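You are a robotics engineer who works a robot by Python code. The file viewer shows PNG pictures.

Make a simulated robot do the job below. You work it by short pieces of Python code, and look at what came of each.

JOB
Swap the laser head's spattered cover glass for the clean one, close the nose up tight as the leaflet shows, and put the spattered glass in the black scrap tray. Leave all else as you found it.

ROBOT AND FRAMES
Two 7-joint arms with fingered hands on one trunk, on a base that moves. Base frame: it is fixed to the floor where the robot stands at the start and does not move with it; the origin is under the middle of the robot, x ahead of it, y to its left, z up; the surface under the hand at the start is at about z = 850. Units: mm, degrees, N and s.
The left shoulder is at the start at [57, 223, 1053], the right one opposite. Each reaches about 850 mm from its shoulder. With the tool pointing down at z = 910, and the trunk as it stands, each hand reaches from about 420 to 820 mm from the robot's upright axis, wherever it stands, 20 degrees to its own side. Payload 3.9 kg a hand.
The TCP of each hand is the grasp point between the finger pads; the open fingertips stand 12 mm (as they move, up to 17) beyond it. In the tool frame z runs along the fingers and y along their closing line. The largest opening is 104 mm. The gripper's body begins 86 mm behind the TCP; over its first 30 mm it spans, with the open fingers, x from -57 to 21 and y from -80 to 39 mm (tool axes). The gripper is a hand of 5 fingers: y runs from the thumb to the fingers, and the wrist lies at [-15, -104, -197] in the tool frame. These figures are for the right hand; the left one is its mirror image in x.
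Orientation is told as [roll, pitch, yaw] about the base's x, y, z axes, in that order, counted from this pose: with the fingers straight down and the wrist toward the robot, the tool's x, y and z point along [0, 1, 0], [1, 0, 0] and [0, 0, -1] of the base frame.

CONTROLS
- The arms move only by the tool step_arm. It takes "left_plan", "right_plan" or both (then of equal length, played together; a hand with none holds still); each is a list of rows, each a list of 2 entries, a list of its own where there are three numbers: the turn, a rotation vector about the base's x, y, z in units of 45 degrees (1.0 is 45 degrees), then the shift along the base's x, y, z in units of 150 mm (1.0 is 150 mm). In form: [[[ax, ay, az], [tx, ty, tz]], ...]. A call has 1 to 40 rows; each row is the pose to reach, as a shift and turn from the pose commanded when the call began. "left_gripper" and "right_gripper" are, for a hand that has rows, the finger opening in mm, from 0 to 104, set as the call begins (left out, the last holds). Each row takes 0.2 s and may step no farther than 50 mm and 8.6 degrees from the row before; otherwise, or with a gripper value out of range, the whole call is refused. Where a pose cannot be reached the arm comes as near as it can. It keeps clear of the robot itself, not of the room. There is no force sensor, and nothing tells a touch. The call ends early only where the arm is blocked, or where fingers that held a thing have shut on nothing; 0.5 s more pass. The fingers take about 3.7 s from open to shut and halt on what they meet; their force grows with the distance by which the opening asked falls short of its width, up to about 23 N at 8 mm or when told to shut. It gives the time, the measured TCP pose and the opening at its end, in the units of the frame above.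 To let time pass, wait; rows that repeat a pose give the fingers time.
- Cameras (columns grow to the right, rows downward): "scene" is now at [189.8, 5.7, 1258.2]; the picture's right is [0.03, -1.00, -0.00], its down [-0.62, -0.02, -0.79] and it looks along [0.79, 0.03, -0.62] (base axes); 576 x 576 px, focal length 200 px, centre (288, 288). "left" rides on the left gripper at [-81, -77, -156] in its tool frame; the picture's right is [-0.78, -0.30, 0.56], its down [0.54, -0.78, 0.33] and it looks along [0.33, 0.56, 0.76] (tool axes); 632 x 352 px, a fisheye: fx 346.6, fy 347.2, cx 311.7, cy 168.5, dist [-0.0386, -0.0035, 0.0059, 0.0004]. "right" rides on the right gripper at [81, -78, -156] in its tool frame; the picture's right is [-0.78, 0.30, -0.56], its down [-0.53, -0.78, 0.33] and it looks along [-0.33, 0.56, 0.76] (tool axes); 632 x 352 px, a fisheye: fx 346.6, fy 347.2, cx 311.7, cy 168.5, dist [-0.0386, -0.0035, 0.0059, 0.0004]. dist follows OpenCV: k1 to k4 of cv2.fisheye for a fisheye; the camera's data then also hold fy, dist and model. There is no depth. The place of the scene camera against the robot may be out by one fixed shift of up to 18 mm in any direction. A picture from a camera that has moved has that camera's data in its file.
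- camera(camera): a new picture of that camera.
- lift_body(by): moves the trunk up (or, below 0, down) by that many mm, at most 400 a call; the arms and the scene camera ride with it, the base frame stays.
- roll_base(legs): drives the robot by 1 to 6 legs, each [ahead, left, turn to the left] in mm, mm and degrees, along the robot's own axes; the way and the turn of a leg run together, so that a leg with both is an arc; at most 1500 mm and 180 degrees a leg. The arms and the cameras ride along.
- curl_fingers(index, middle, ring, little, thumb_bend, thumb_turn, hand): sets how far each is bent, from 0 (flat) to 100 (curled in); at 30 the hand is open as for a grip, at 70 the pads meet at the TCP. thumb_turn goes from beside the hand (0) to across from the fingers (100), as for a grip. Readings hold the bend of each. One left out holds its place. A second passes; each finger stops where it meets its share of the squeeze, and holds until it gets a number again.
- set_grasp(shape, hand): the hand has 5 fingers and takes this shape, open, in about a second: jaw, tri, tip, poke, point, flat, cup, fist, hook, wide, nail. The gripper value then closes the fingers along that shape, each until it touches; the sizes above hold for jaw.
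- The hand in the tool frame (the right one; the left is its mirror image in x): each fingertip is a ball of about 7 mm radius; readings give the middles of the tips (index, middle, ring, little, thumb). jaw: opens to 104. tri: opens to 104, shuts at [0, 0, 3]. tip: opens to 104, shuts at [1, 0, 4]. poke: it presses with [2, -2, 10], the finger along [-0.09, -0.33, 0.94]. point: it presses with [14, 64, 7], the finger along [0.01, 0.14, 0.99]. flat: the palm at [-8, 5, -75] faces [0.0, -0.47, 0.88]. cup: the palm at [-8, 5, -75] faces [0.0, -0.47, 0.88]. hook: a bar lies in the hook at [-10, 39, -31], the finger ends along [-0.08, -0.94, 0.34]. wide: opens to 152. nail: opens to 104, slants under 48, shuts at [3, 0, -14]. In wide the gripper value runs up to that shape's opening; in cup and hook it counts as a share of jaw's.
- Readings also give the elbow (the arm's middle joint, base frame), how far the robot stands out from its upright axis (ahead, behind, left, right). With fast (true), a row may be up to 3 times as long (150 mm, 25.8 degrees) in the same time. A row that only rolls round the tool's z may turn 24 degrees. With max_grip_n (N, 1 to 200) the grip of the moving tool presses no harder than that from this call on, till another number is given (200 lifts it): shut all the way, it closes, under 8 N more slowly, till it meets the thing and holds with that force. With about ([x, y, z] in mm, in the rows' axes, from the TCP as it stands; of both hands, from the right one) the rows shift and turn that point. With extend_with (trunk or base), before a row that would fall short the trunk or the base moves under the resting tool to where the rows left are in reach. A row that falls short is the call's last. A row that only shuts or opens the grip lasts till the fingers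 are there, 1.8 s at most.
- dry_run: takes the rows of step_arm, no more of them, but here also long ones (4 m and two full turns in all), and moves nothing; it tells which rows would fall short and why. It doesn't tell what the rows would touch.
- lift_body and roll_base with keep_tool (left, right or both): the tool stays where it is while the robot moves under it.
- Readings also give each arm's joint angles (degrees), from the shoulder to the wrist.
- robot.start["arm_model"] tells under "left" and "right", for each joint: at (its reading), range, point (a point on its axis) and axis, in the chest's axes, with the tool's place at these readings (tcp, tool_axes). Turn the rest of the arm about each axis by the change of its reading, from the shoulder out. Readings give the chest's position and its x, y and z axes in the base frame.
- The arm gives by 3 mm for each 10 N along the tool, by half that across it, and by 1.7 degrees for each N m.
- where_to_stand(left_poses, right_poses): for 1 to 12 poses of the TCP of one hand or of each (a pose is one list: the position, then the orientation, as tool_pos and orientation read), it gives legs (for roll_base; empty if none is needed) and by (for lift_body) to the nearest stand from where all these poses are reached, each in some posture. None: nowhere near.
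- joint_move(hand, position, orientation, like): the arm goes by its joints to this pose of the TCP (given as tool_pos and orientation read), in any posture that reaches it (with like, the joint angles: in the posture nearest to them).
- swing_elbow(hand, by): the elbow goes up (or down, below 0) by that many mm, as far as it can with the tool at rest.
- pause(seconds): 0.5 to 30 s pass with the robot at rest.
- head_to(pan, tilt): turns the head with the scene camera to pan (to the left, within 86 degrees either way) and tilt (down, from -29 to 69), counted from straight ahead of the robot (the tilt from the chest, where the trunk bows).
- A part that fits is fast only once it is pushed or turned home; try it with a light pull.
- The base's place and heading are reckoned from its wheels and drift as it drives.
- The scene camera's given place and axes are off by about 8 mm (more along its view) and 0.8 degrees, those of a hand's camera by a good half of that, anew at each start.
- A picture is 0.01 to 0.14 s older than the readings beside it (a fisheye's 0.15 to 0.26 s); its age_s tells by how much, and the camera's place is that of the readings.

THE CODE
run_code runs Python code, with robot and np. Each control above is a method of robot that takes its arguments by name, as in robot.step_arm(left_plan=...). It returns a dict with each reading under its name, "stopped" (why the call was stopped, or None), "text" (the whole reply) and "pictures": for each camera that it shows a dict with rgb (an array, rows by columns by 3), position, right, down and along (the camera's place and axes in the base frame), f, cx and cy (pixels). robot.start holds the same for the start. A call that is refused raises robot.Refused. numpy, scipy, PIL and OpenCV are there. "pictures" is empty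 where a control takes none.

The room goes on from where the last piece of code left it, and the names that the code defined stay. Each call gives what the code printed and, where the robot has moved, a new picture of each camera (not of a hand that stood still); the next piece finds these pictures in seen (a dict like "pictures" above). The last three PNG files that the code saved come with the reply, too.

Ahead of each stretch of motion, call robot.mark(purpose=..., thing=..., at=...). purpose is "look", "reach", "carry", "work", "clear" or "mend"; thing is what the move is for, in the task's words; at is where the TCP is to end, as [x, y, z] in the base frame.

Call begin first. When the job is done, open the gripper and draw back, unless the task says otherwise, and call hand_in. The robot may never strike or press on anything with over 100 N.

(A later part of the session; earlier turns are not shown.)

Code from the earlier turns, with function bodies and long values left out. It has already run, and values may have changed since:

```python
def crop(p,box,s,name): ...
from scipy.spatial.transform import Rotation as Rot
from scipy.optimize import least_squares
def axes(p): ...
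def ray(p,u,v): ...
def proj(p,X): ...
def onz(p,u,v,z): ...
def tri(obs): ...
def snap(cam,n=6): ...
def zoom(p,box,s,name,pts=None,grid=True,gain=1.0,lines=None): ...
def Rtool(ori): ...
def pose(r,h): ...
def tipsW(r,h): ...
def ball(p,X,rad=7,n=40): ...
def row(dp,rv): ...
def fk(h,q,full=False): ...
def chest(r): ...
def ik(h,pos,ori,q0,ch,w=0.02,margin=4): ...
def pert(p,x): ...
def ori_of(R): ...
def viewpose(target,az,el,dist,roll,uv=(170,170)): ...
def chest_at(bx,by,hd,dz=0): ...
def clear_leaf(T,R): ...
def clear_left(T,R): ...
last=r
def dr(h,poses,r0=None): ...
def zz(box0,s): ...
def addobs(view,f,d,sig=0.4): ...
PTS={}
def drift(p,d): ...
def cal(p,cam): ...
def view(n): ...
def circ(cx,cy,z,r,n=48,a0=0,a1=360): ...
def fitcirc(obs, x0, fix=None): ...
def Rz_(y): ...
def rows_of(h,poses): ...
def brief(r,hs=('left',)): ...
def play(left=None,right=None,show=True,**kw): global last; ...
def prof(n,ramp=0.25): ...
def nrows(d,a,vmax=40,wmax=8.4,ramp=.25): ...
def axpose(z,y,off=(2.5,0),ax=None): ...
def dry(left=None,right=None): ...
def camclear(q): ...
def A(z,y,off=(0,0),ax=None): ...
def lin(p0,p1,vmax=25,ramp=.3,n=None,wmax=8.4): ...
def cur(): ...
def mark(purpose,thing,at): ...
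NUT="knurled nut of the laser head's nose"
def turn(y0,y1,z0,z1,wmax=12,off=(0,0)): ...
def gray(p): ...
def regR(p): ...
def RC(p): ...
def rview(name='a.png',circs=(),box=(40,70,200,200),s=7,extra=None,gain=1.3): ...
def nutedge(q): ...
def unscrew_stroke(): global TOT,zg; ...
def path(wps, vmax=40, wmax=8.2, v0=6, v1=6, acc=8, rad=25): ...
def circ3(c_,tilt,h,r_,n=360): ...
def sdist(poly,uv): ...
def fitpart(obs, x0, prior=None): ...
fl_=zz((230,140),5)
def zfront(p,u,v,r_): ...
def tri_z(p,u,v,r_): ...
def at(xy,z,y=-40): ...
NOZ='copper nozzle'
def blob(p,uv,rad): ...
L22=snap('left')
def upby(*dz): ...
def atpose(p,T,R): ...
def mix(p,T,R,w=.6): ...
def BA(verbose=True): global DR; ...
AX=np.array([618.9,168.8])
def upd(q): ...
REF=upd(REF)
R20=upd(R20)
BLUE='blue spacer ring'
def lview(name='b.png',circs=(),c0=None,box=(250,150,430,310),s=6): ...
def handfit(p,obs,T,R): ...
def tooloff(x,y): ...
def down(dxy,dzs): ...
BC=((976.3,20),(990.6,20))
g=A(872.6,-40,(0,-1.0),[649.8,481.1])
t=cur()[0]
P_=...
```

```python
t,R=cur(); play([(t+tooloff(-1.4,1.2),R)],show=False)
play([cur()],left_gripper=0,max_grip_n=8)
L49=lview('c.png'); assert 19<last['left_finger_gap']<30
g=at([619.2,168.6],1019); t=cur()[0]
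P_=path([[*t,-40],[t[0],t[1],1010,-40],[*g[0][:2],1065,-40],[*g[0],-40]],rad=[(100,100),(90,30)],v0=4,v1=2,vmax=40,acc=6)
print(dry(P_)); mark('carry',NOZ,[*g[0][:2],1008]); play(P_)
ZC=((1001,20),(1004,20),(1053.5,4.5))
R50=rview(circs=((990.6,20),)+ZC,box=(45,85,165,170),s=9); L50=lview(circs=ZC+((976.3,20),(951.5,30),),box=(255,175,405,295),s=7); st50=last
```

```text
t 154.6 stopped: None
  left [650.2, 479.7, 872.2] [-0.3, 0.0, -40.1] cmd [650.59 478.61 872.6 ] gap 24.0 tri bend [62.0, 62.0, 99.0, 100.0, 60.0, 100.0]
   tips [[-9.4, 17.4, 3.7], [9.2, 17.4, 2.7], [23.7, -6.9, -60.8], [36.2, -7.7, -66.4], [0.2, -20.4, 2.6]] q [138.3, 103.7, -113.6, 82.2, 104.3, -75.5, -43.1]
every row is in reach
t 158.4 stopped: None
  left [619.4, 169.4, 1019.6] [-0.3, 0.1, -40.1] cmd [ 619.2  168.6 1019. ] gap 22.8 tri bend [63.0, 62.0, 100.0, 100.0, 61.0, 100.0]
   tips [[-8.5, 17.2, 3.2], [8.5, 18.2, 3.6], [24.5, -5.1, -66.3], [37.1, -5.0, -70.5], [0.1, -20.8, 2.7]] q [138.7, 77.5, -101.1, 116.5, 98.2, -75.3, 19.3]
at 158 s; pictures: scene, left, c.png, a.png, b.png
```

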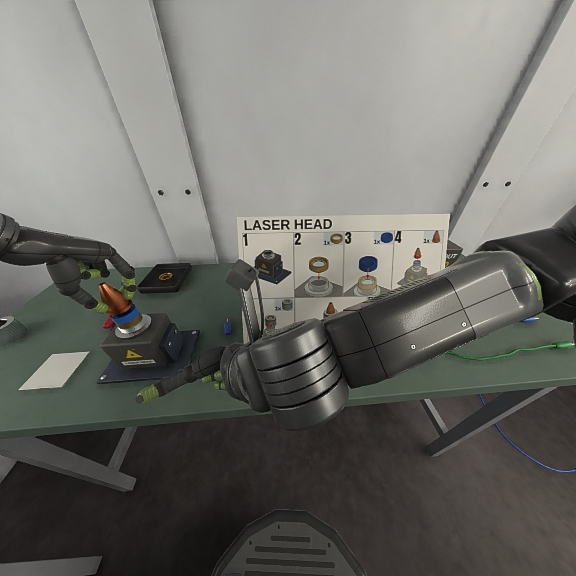

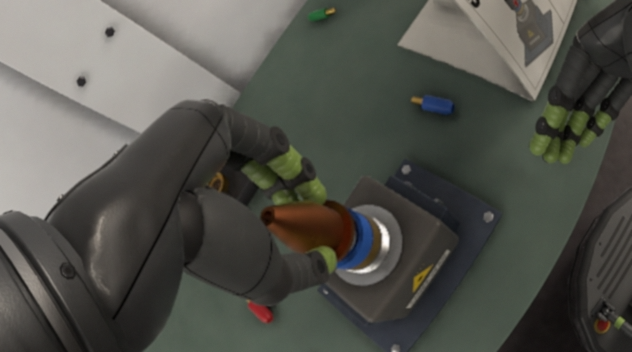

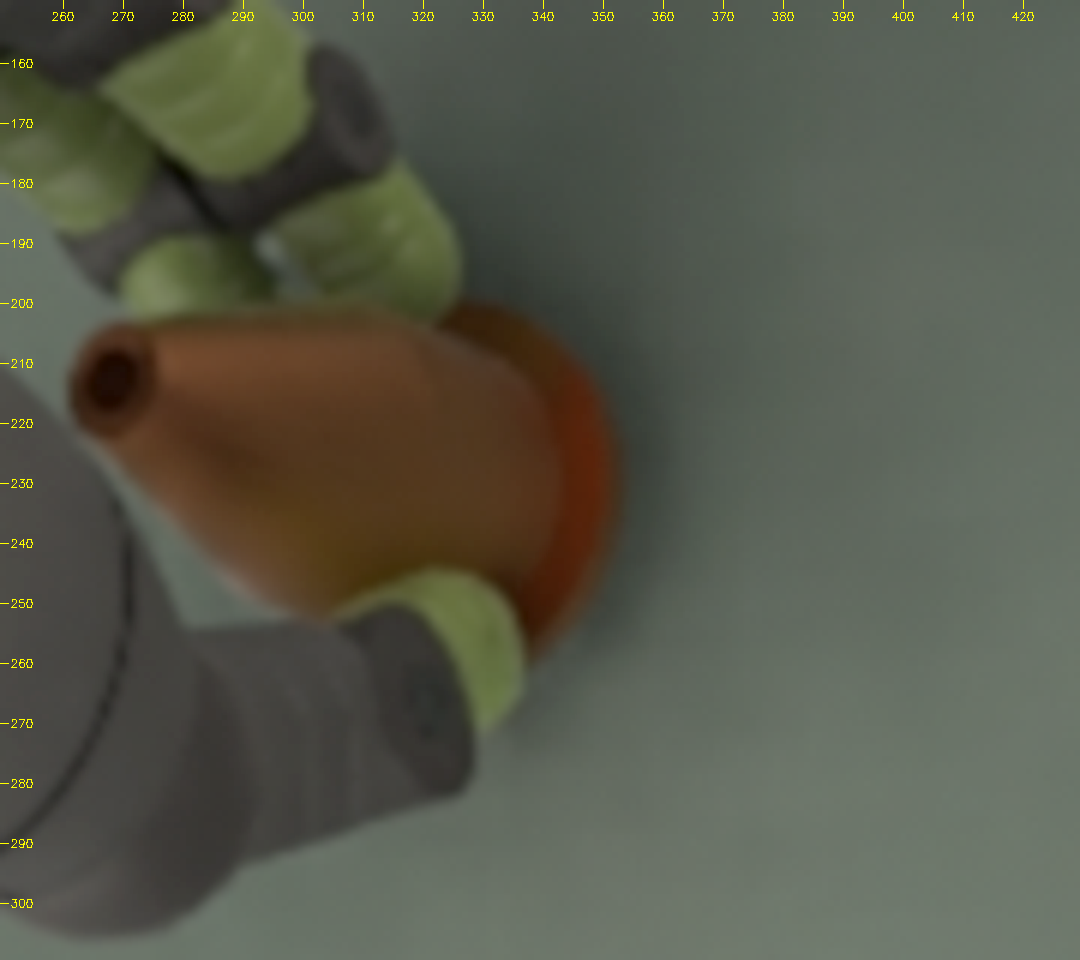

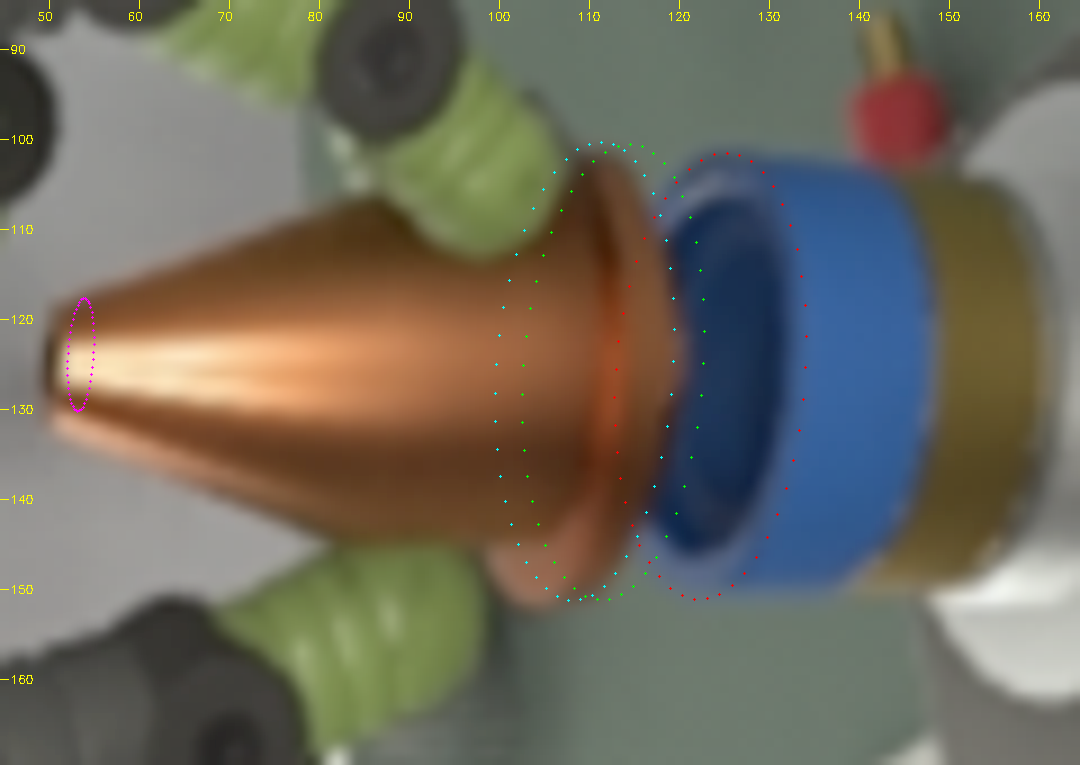

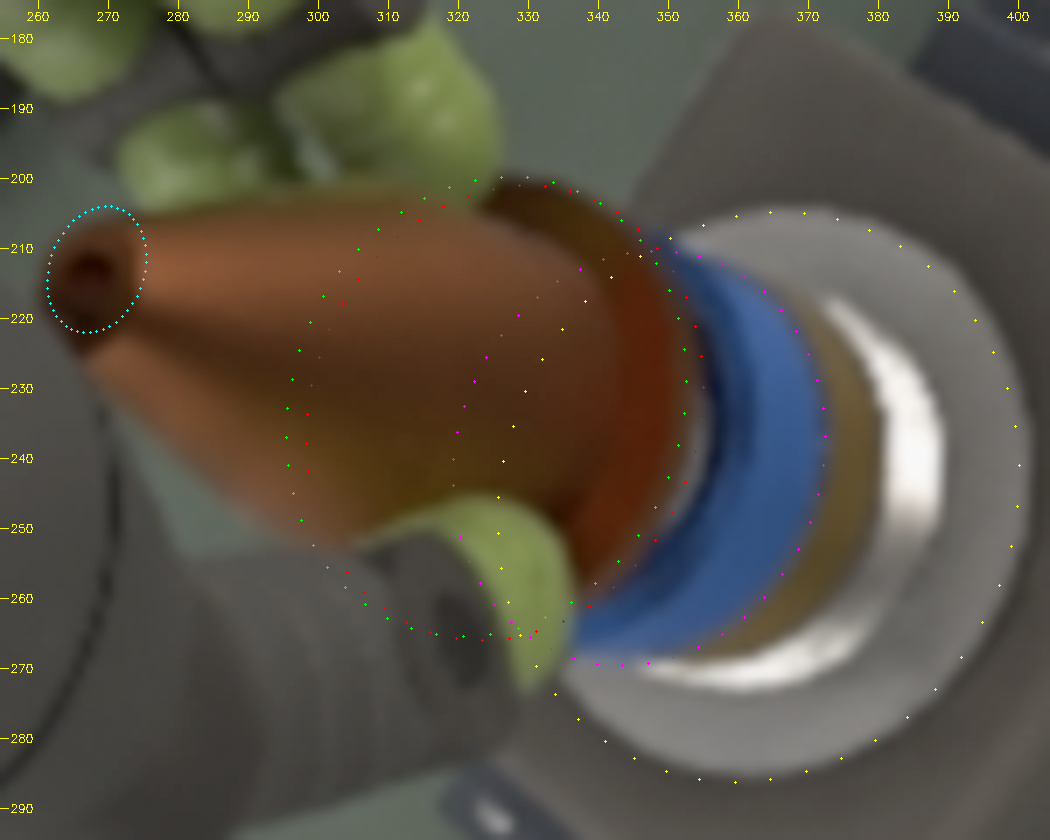

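```python
f7=zz((255,175),7); f9=zz((45,85),9)
def lfix(p,flange_pts):
    # refine the hand camera's place by the plate screws and the flange
    T,R=cur(); sc=[]
    for k in('FL','FR','BR','BL'):
        uv=proj(p,PTS[k])[0]
        if 8<uv[0]<624 and 8<uv[1]<343:
            b=blob(p,uv,5*346/np.linalg.norm(PTS[k]-p['position']))
            if np.abs(b-uv).max()<3.5 and k in SCREWS: sc.append((PTS[k],b))
    def mk(x): return {**cal(atpose(p,T+x[:3],Rot.from_rotvec(np.radians(x[3:])).as_matrix()@R),'left'),'rgb':p['rgb']}
    def f(x):
        q=mk(x); return np.r_[((proj(q,[o[0] for o in sc])-[o[1] for o in sc])/.5).ravel(),sdist(proj(q,circ3([*AX,951.8],[0,0],0,30.4)),np.array(flange_pts))/.5,x[:3]/1.,x[3:]/.25]
    s_=least_squares(f,np.zeros(6)); print('hand off',s_.x,len(sc),np.abs(s_.fun).max()); return mk(s_.x)
SCREWS=('FR','BR')
q=lfix(L50,[f7(*a) for a in [(780,207),(880,232),(975,320),(1030,470),(1000,620),(900,735),(740,778),(620,745)]])
ob=[(q,52.5,4.5,[f7(*a) for a in [(100,222),(140,275),(85,348),(41,290)]]),(q,3,20,[f7(*a) for a in [(520,176),(590,197)]]),(q,0.5,20,[f7(*a) for a in [(693,400),(672,510),(672,290),(610,585)]]),
(R50,52.5,4.5,[f9(*a) for a in [(46,365),(58,303),(55,432)]]),(R50,3,20,[f9(*a) for a in [(540,607),(595,150)]])]
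x,e=fitpart(ob,[*AX,1003,0,0],prior=np.array([99,99,99,3,3])); print(x,e, 'tool offset',Rz_(-40).T@np.r_[x[:2]-AX,0])
ob=[(q,0,20,[f7(*a) for a in [(780,310),(828,440),(800,560),(720,630)]]),(R50,14.3,20,[f9(*a) for a in [(725,150),(695,595)]]),(R50,0,20,[f9(*a) for a in [(935,350),(925,250),(905,500)]])]
xb,e=fitpart(ob,[*AX,976.3,0,0],prior=np.array([99,99,.3,.1,.1])); print(xb,e,'tool offset',Rz_(-40).T@np.r_[xb[:2]-AX,0])
```

```text
hand off [-0.15 -0.04  1.56  0.02  0.05 -0.05] 2 2.634248280650606
[ 618.9   169.19 1003.17   -0.83   -0.81] 0.41261591780537143 tool offset [ 0.3  -0.25  0.  ]
[619.5  169.04 976.48  -0.     0.  ] 0.38082513241426125 tool offset [0.57 0.3  0.  ]
at 158 s; pictures: none, as the robot has not moved
```

```python
play(down(tooloff(.1,.7),(2,5,8,10.5,12,12.8)))
ZC=((990.6,20),(993.6,20),(1043,4.5))
R51=rview(circs=ZC,box=(55,85,185,170),s=8); L51=lview(circs=ZC+((976.3,20),(951.5,30),),box=(255,175,405,295),s=7); st51=last
zoom(REF,(55,85,185,170),8,'c.png',gain=1.3,pts=[proj(REF,circ(*AX,z,r_)) for z,r_ in ZC])
```

```text
t 159.7 stopped: None
  left [619.3, 169.0, 1007.4] [-0.3, -0.1, -40.1] cmd [ 619.8   168.23 1006.2 ] gap 23.6 tri bend [63.0, 62.0, 100.0, 100.0, 60.0, 100.0]
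   tips [[-8.5, 17.2, 3.2], [8.5, 18.2, 3.6], [24.5, -5.1, -66.3], [37.1, -5.0, -70.5], [-0.7, -20.3, 3.2]] q [137.4, 78.3, -101.5, 117.4, 97.0, -73.9, 19.3]
at 160 s; pictures: scene, left, a.png, b.png, c.png
```

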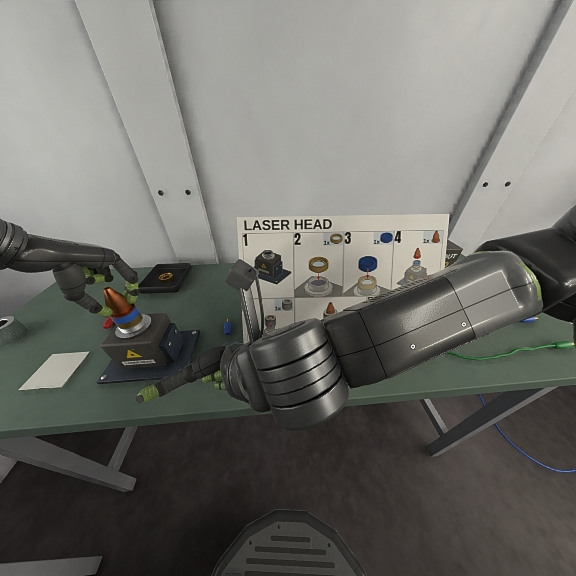

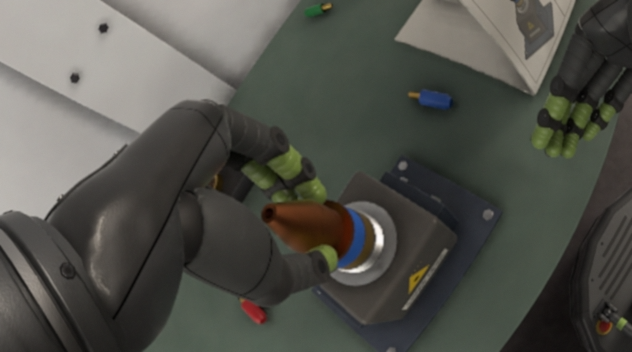

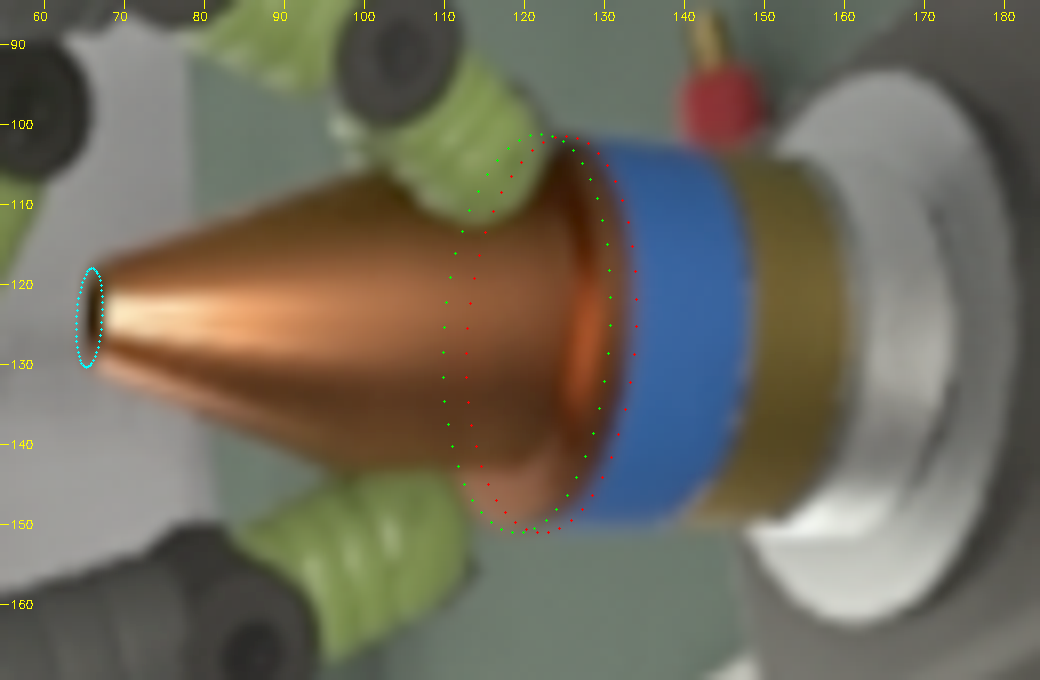

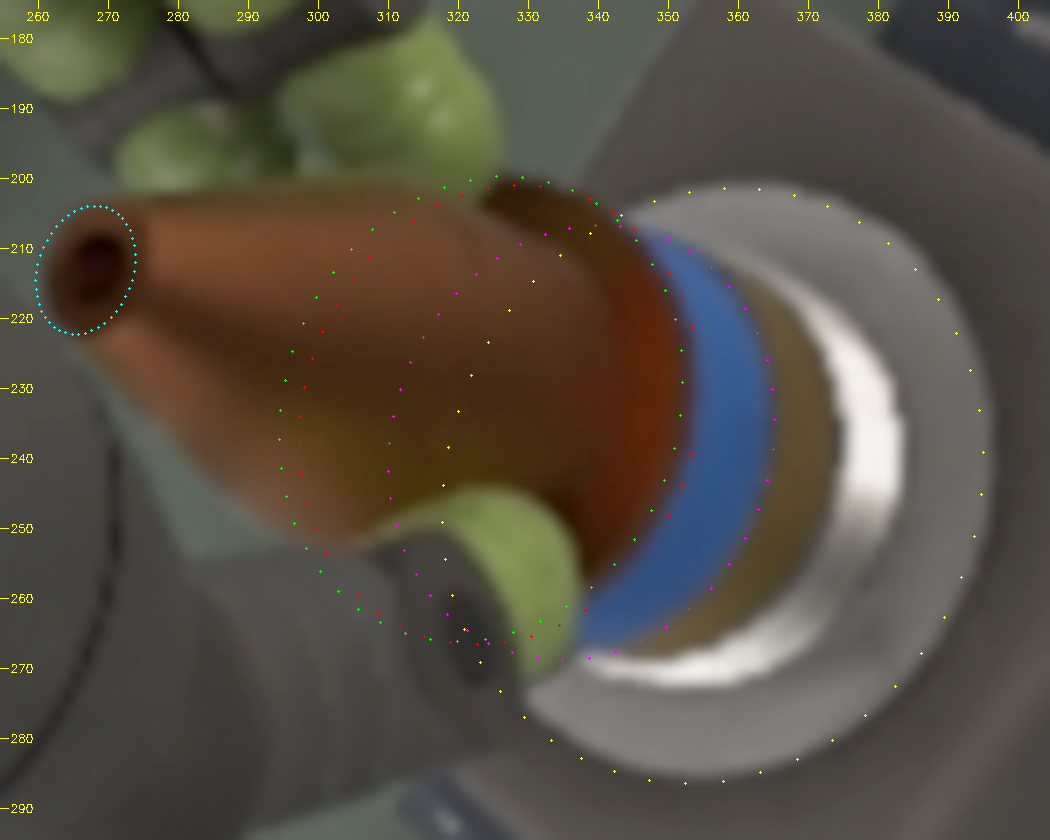

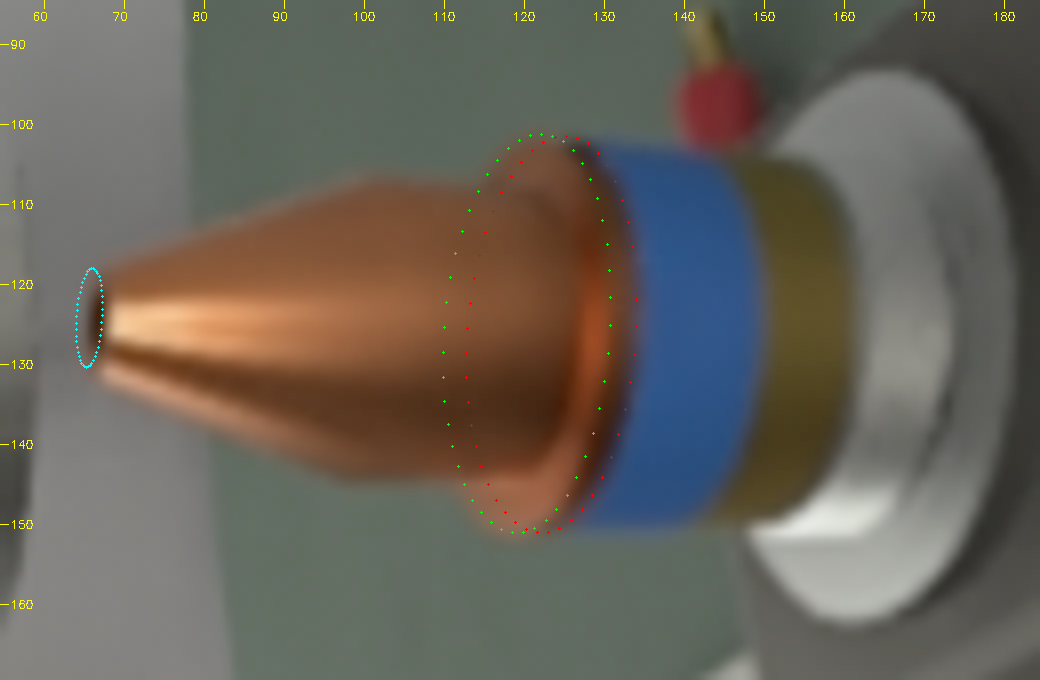

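```python
mark('clear',NOZ,cur()[0]+[0,0,60])
play([cur()],left_gripper=42)
R52=rview(circs=ZC,box=(55,85,185,170),s=8); L52=lview(circs=ZC+((976.3,20),(951.5,30),),box=(255,175,405,295),s=7); st52=last
# the nut's place, with the refined mount
pl=view('L20'); fr_=zz((40,120),9)
def fitnut(obs,x0,prior,free=True):
    def f(x):
        res=[sdist(proj(p,circ3(x[:3],x[3:5],x[5] if h else 0,x[6+k])),np.array(uvs)) for p,h,k,uvs in obs]
        res.append(.5*(x-x0)/prior); return np.concatenate(res)
    s_=least_squares(f,np.array(x0,float),loss='soft_l1',f_scale=.7); return s_.x,np.sqrt(np.mean(s_.fun**2))
ob=[(pl,1,0,[fl_(*a) for a in [(410,350),(440,440),(425,520),(375,580),(315,601),(255,585),(330,313),(250,350),(200,470)]]),
(pl,1,1,[fl_(*a) for a in [(355,229),(250,265),(175,360),(470,265),(530,420),(508,560),(400,685)]]),
(pl,0,2,[fl_(*a) for a in [(640,345),(685,410),(698,490),(680,600)]]),(R20,1,1,[fr_(*a) for a in [(312,410),(396,410),(357,543),(350,283)]])]
print(fitnut(ob,[777,520,852,0,0,43,16,26.5,26.5],np.array([99,99,99,.1,.1,2,1,.5,.5])))
```

```text
t 161.3 stopped: None
  left [619.7, 168.8, 1006.3] [-0.3, 0.0, -40.1] cmd [ 619.8   168.23 1006.2 ] gap 41.9 tri bend [54.0, 54.0, 96.0, 97.0, 53.0, 100.0]
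   tips [[-9.2, 28.2, 3.5], [7.8, 27.7, 4.1], [25.2, -6.8, -57.2], [37.9, -7.7, -62.9], [0.2, -29.0, 2.8]] q [137.2, 78.4, -101.6, 117.6, 96.9, -73.8, 19.4]
(array([777.88, 520.13, 854.3 ,  -0.02,  -0.01,  40.73,  16.17,  26.84,  27.25]), np.float64(0.6607618639299472))
at 161 s; pictures: scene, left, a.png, b.png
```

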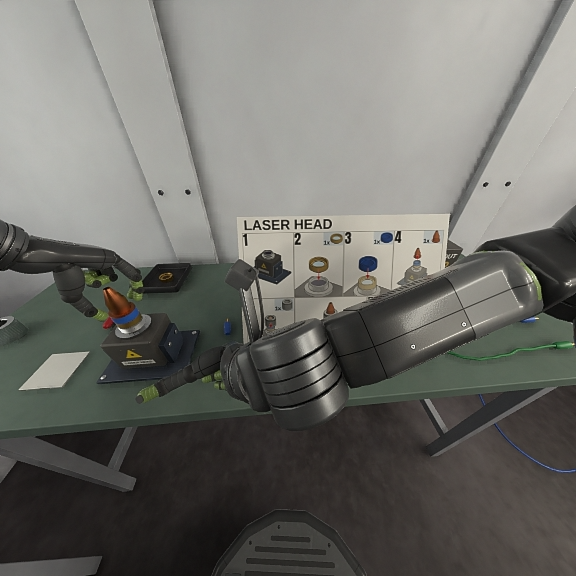

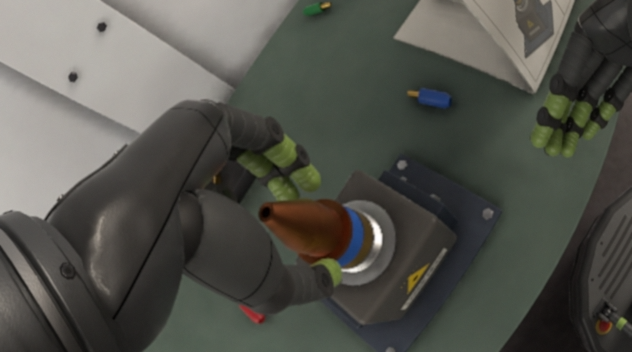

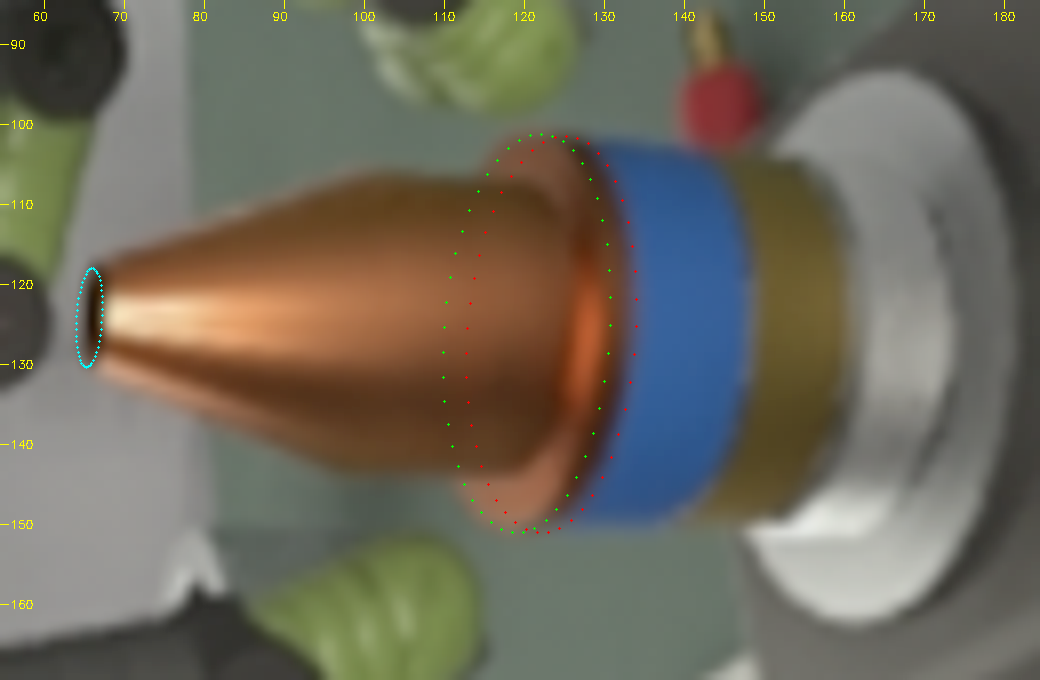

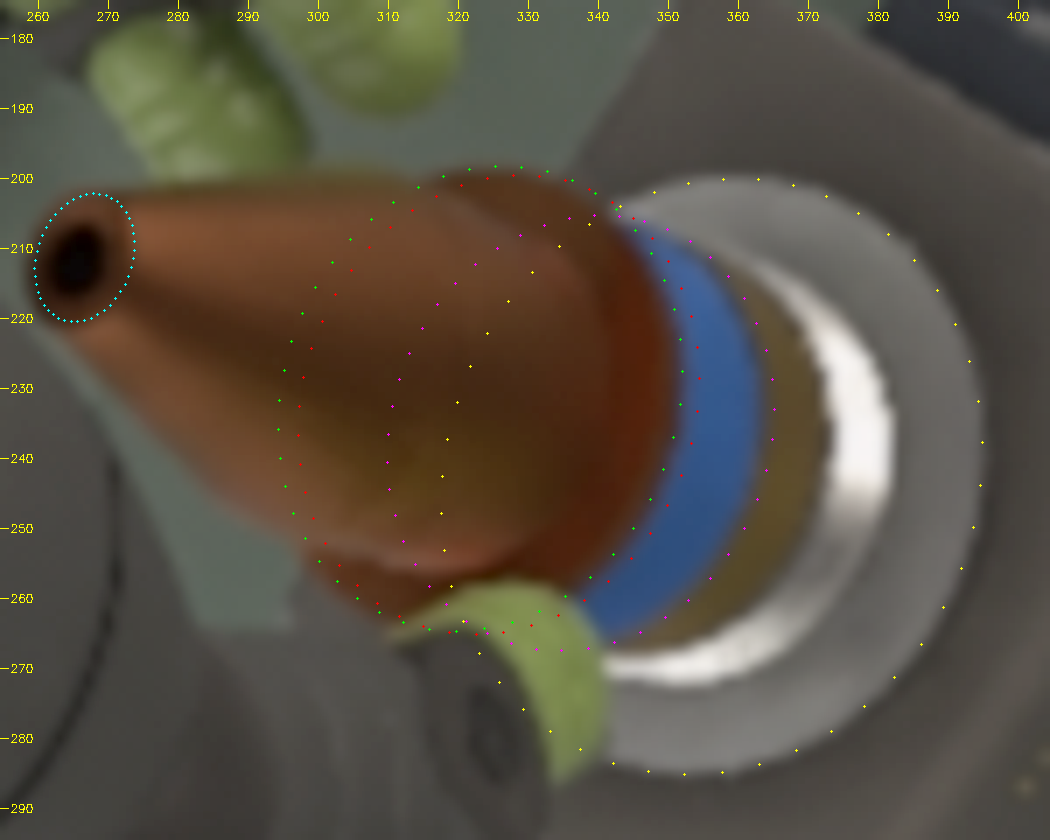

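```python
NP=np.array([777.7,520.2]); g=A(881.3,-40,(0,-1.0),NP); t=cur()[0]
P_=path([[*t,-40],[t[0],t[1],1100,-40],[*g[0][:2],990,-40],[*g[0],-40]],rad=[(40,90),(100,65)],v0=8,v1=1.5,vmax=45,acc=6)
print(np.array([p[0] for p in P_]).round(),dry(P_))
mark('reach',NUT,g[0]); play(P_,left_gripper=68)
L53=lview(circs=((895,26.8),(895,16.2),(853,27)),c0=NP); st53=last; R53=rview(circs=ZC,box=(40,85,185,210),s=7)
```

```text
[[ 620.  168. 1017.]
 [ 620.  168. 1033.]
 [ 620.  168. 1054.]
 [ 623.  176. 1079.]
 [ 636.  205. 1084.]
 [ 652.  239. 1078.]
 [ 669.  277. 1066.]
 [ 686.  315. 1054.]
 [ 703.  353. 1042.]
 [ 720.  391. 1030.]
 [ 737.  429. 1018.]
 [ 754.  465. 1004.]
 [ 767.  494.  984.]
 [ 775.  513.  959.]
 [ 778.  519.  933.]
 [ 778.  520.  912.]
 [ 778.  520.  896.]
 [ 778.  520.  886.]
 [ 778.  520.  881.]] every row is in reach
t 166.1 stopped: None
  left [777.6, 518.4, 879.8] [-0.3, 0.0, -40.1] cmd [778.47 519.56 881.3 ] gap 65.5 tri bend [44.0, 44.0, 95.0, 96.0, 45.0, 99.0]
   tips [[-8.6, 41.4, 4.2], [7.9, 41.3, 3.8], [25.4, -6.5, -55.0], [36.0, -9.5, -61.1], [-0.2, -41.7, 2.2]] q [109.0, 69.6, -101.9, 26.4, 128.3, -77.0, -69.1]
at 166 s; pictures: scene, left, b.png, a.png
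```

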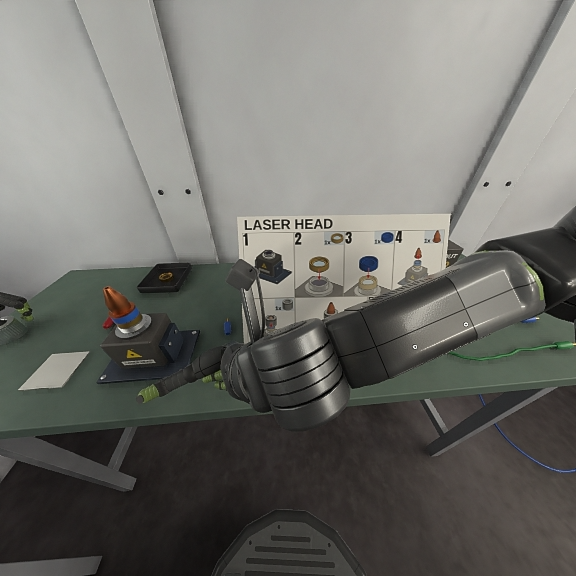

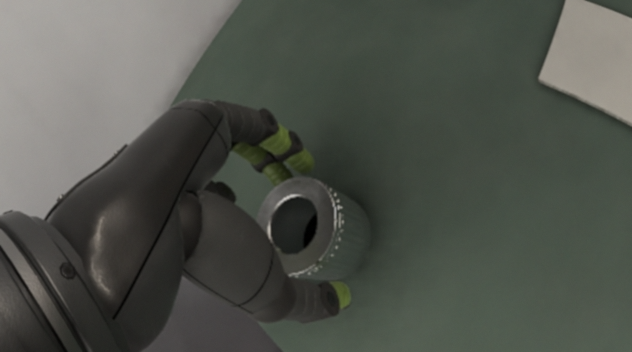

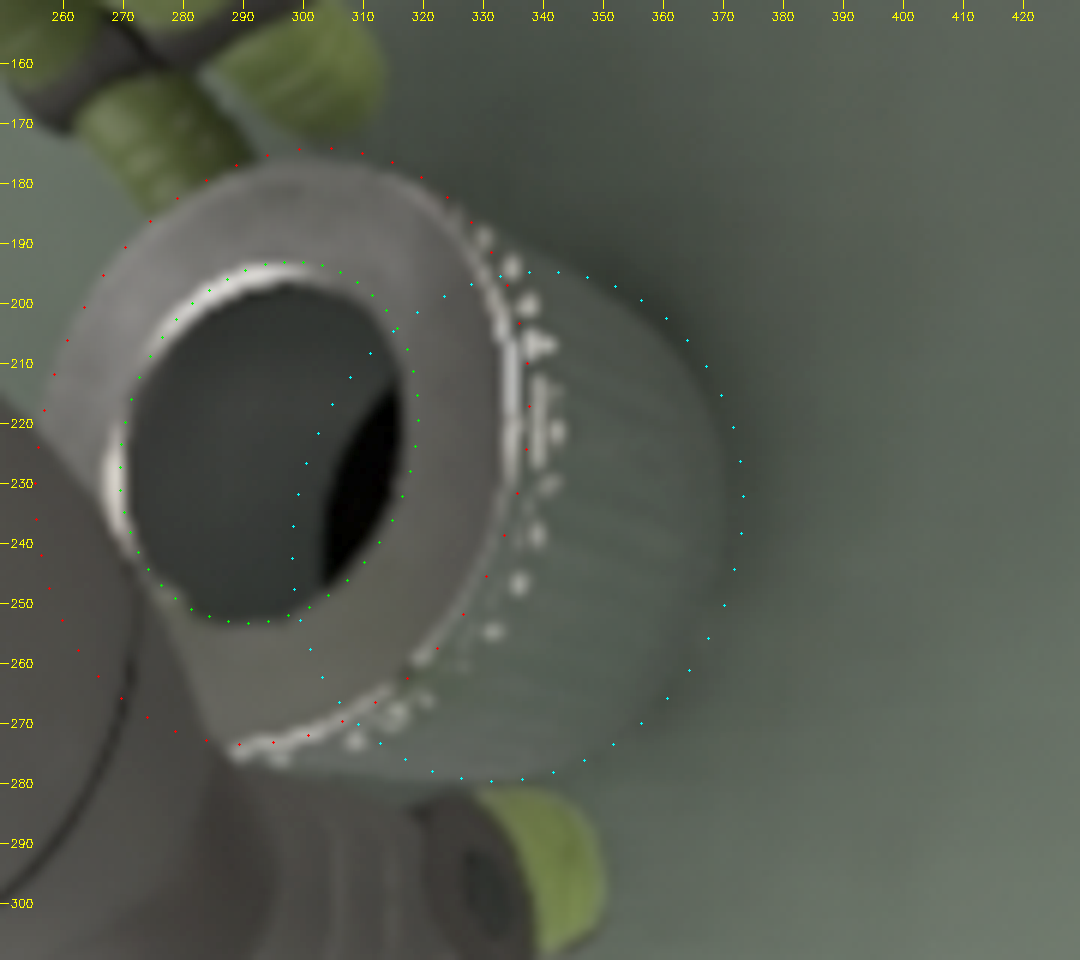

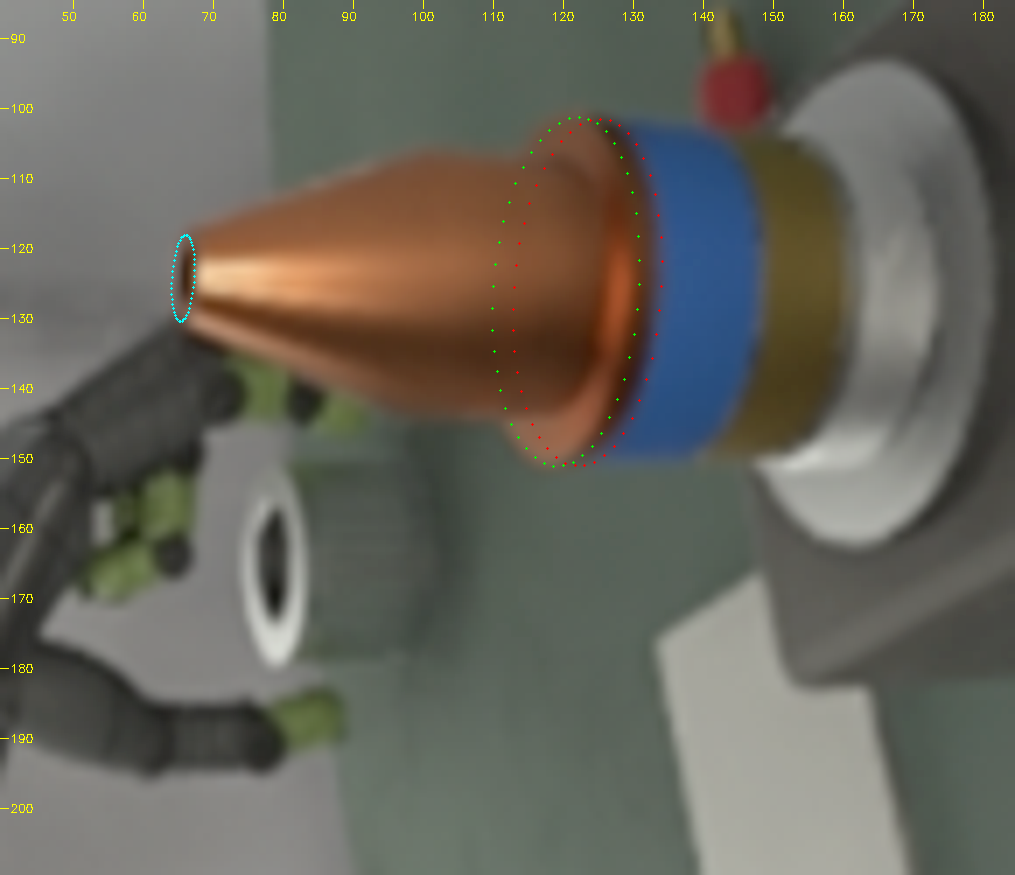

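```python
play([cur()],left_gripper=0,max_grip_n=9)
L54=lview(circs=((895,26.8),(895,16.2),(853,27)),c0=NP); st54=last
t=cur()[0]; g=A(1062,85,(1,-1),AX+[.5,0])
P_=path([[*t,-40],[t[0],t[1],990,-40],[*(AX+[22,50]),1108,58],[*g[0][:2],1108,72],[*g[0],85]],rad=[(70,90),25,(22,25)],v0=4,v1=3,vmax=40,acc=5)
print(np.array([np.r_[p[0],ori_of(p[1])[2]] for p in P_]).round(),dry(P_))
```

```text
t 167.7 stopped: None
  left [777.6, 518.5, 879.9] [-0.3, 0.0, -40.1] cmd [778.47 519.56 881.3 ] gap 46.8 tri bend [53.0, 52.0, 98.0, 99.0, 53.0, 100.0]
   tips [[-9.0, 28.9, 4.1], [9.0, 31.5, 3.8], [24.2, -6.5, -60.1], [35.3, -8.1, -65.7], [-0.3, -31.6, 3.0]] q [109.0, 69.6, -101.9, 26.4, 128.4, -77.0, -69.0]
[[ 778.  520.  888.  -40.]
 [ 778.  520.  899.  -40.]
 [ 778.  520.  916.  -40.]
 [ 778.  519.  937.  -40.]
 [ 776.  514.  963.  -38.]
 [ 769.  500.  990.  -33.]
 [ 759.  477. 1007.  -26.]
 [ 747.  452. 1017.  -18.]
 [ 736.  427. 1026.  -10.]
 [ 724.  402. 1036.   -2.]
 [ 713.  376. 1046.    7.]
 [ 702.  351. 1056.   15.]
 [ 690.  326. 1066.   23.]
 [ 679.  301. 1076.   31.]
 [ 667.  276. 1086.   39.]
 [ 656.  251. 1095.   48.]
 [ 644.  226. 1105.   56.]
 [ 634.  202. 1108.   63.]
 [ 625.  180. 1108.   69.]
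 [ 621.  170. 1099.   74.]
 [ 620.  170. 1085.   79.]
 [ 620.  170. 1074.   82.]
 [ 620.  170. 1066.   84.]
 [ 620.  170. 1062.   85.]] every row is in reach
at 168 s; pictures: scene, left, b.png
```

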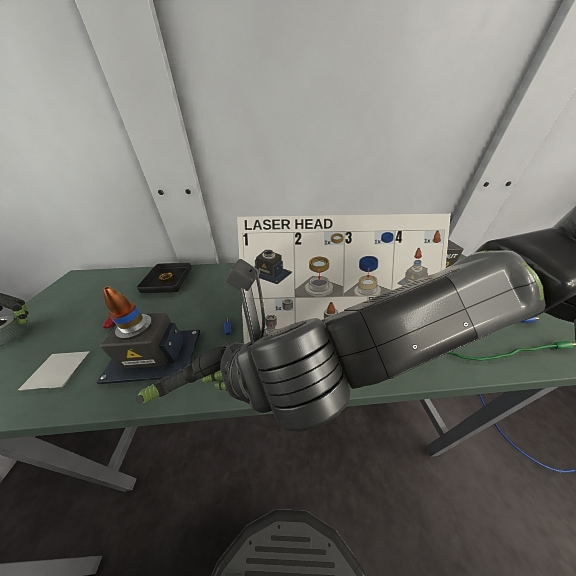

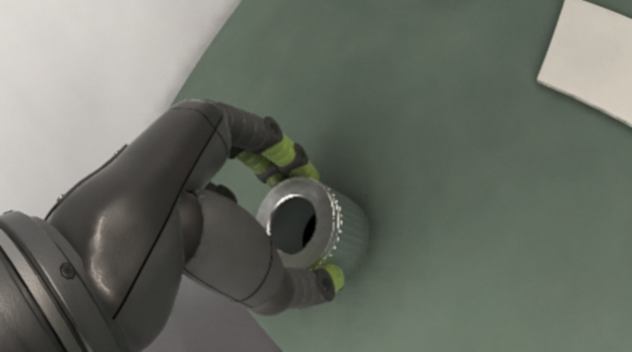

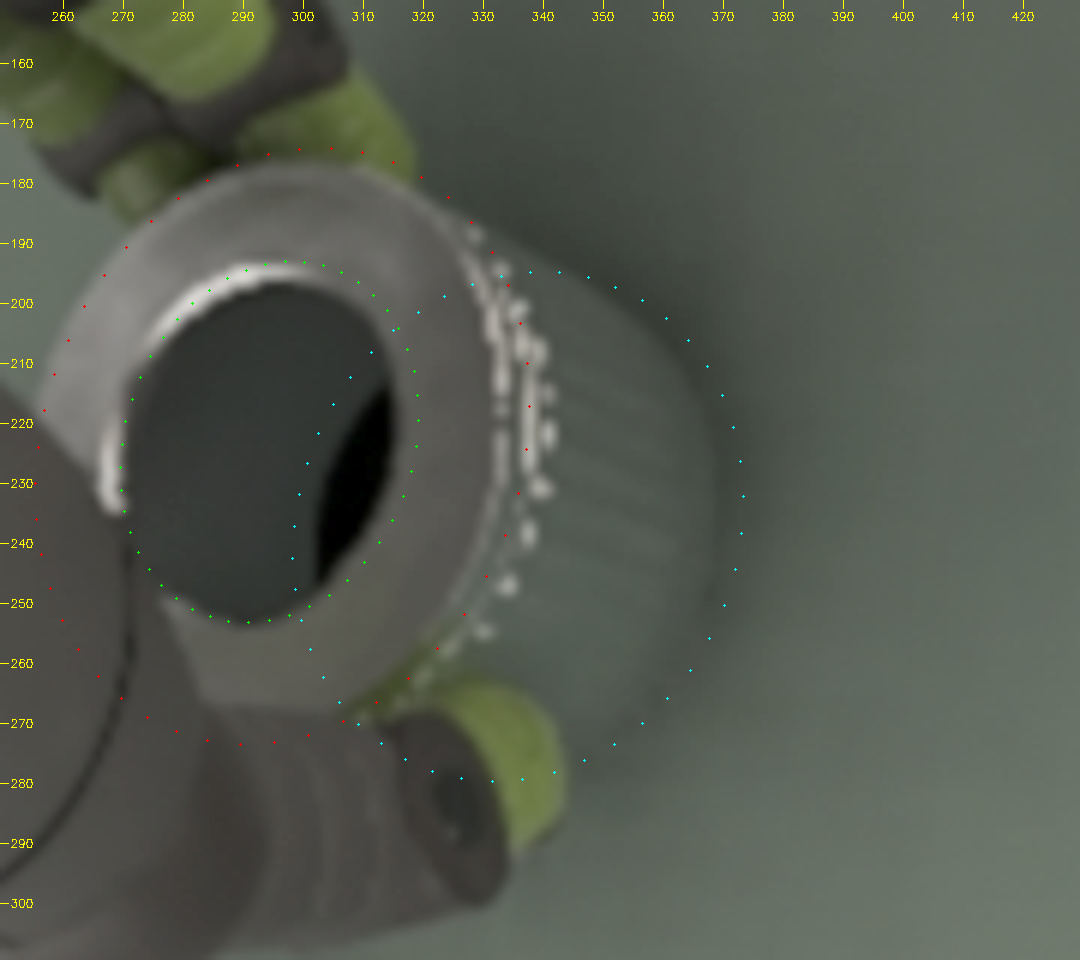

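```python
g=A(1062,85,(2.2,-1),AX+[.5,0])
P_=path([[*t,-40],[t[0],t[1],990,-40],[*(AX+[22,50]),1108,58],[*g[0][:2],1108,72],[*g[0],85]],rad=[(70,90),25,(22,25)],v0=4,v1=3,vmax=40,acc=5)
mark('carry',NUT,[*g[0][:2],990]); play(P_)
NH=((1075.5,26.5),(1075.5,15.7),(1033,26.5))
R55=rview(circs=NH+ZC,box=(10,75,150,180),s=8); L55=lview(circs=NH+((951.5,30),(993.6,20)),box=(245,165,425,305),s=6); st55=last
S55=snap('scene'); ps=cal(S55,'scene'); zoom(S55,(55,245,165,355),9,'c.png',gain=1.3,pts=[proj(ps,circ(*AX,z,r_)) for z,r_ in NH+((951.5,30),)])
```

```text
t 173.0 stopped: None
  left [620.7, 169.4, 1061.5] [0.1, 0.1, 85.1] cmd [ 621.68  169.6  1062.  ] gap 46.3 tri bend [53.0, 52.0, 100.0, 100.0, 53.0, 100.0]
   tips [[-8.0, 29.0, 4.2], [7.8, 31.0, 4.6], [25.4, -4.7, -65.2], [37.0, -5.3, -71.0], [-0.3, -31.6, 3.0]] q [156.3, 35.3, -132.3, 97.1, 110.7, -114.6, 141.6]
at 173 s; pictures: scene, left, a.png, b.png, c.png
```

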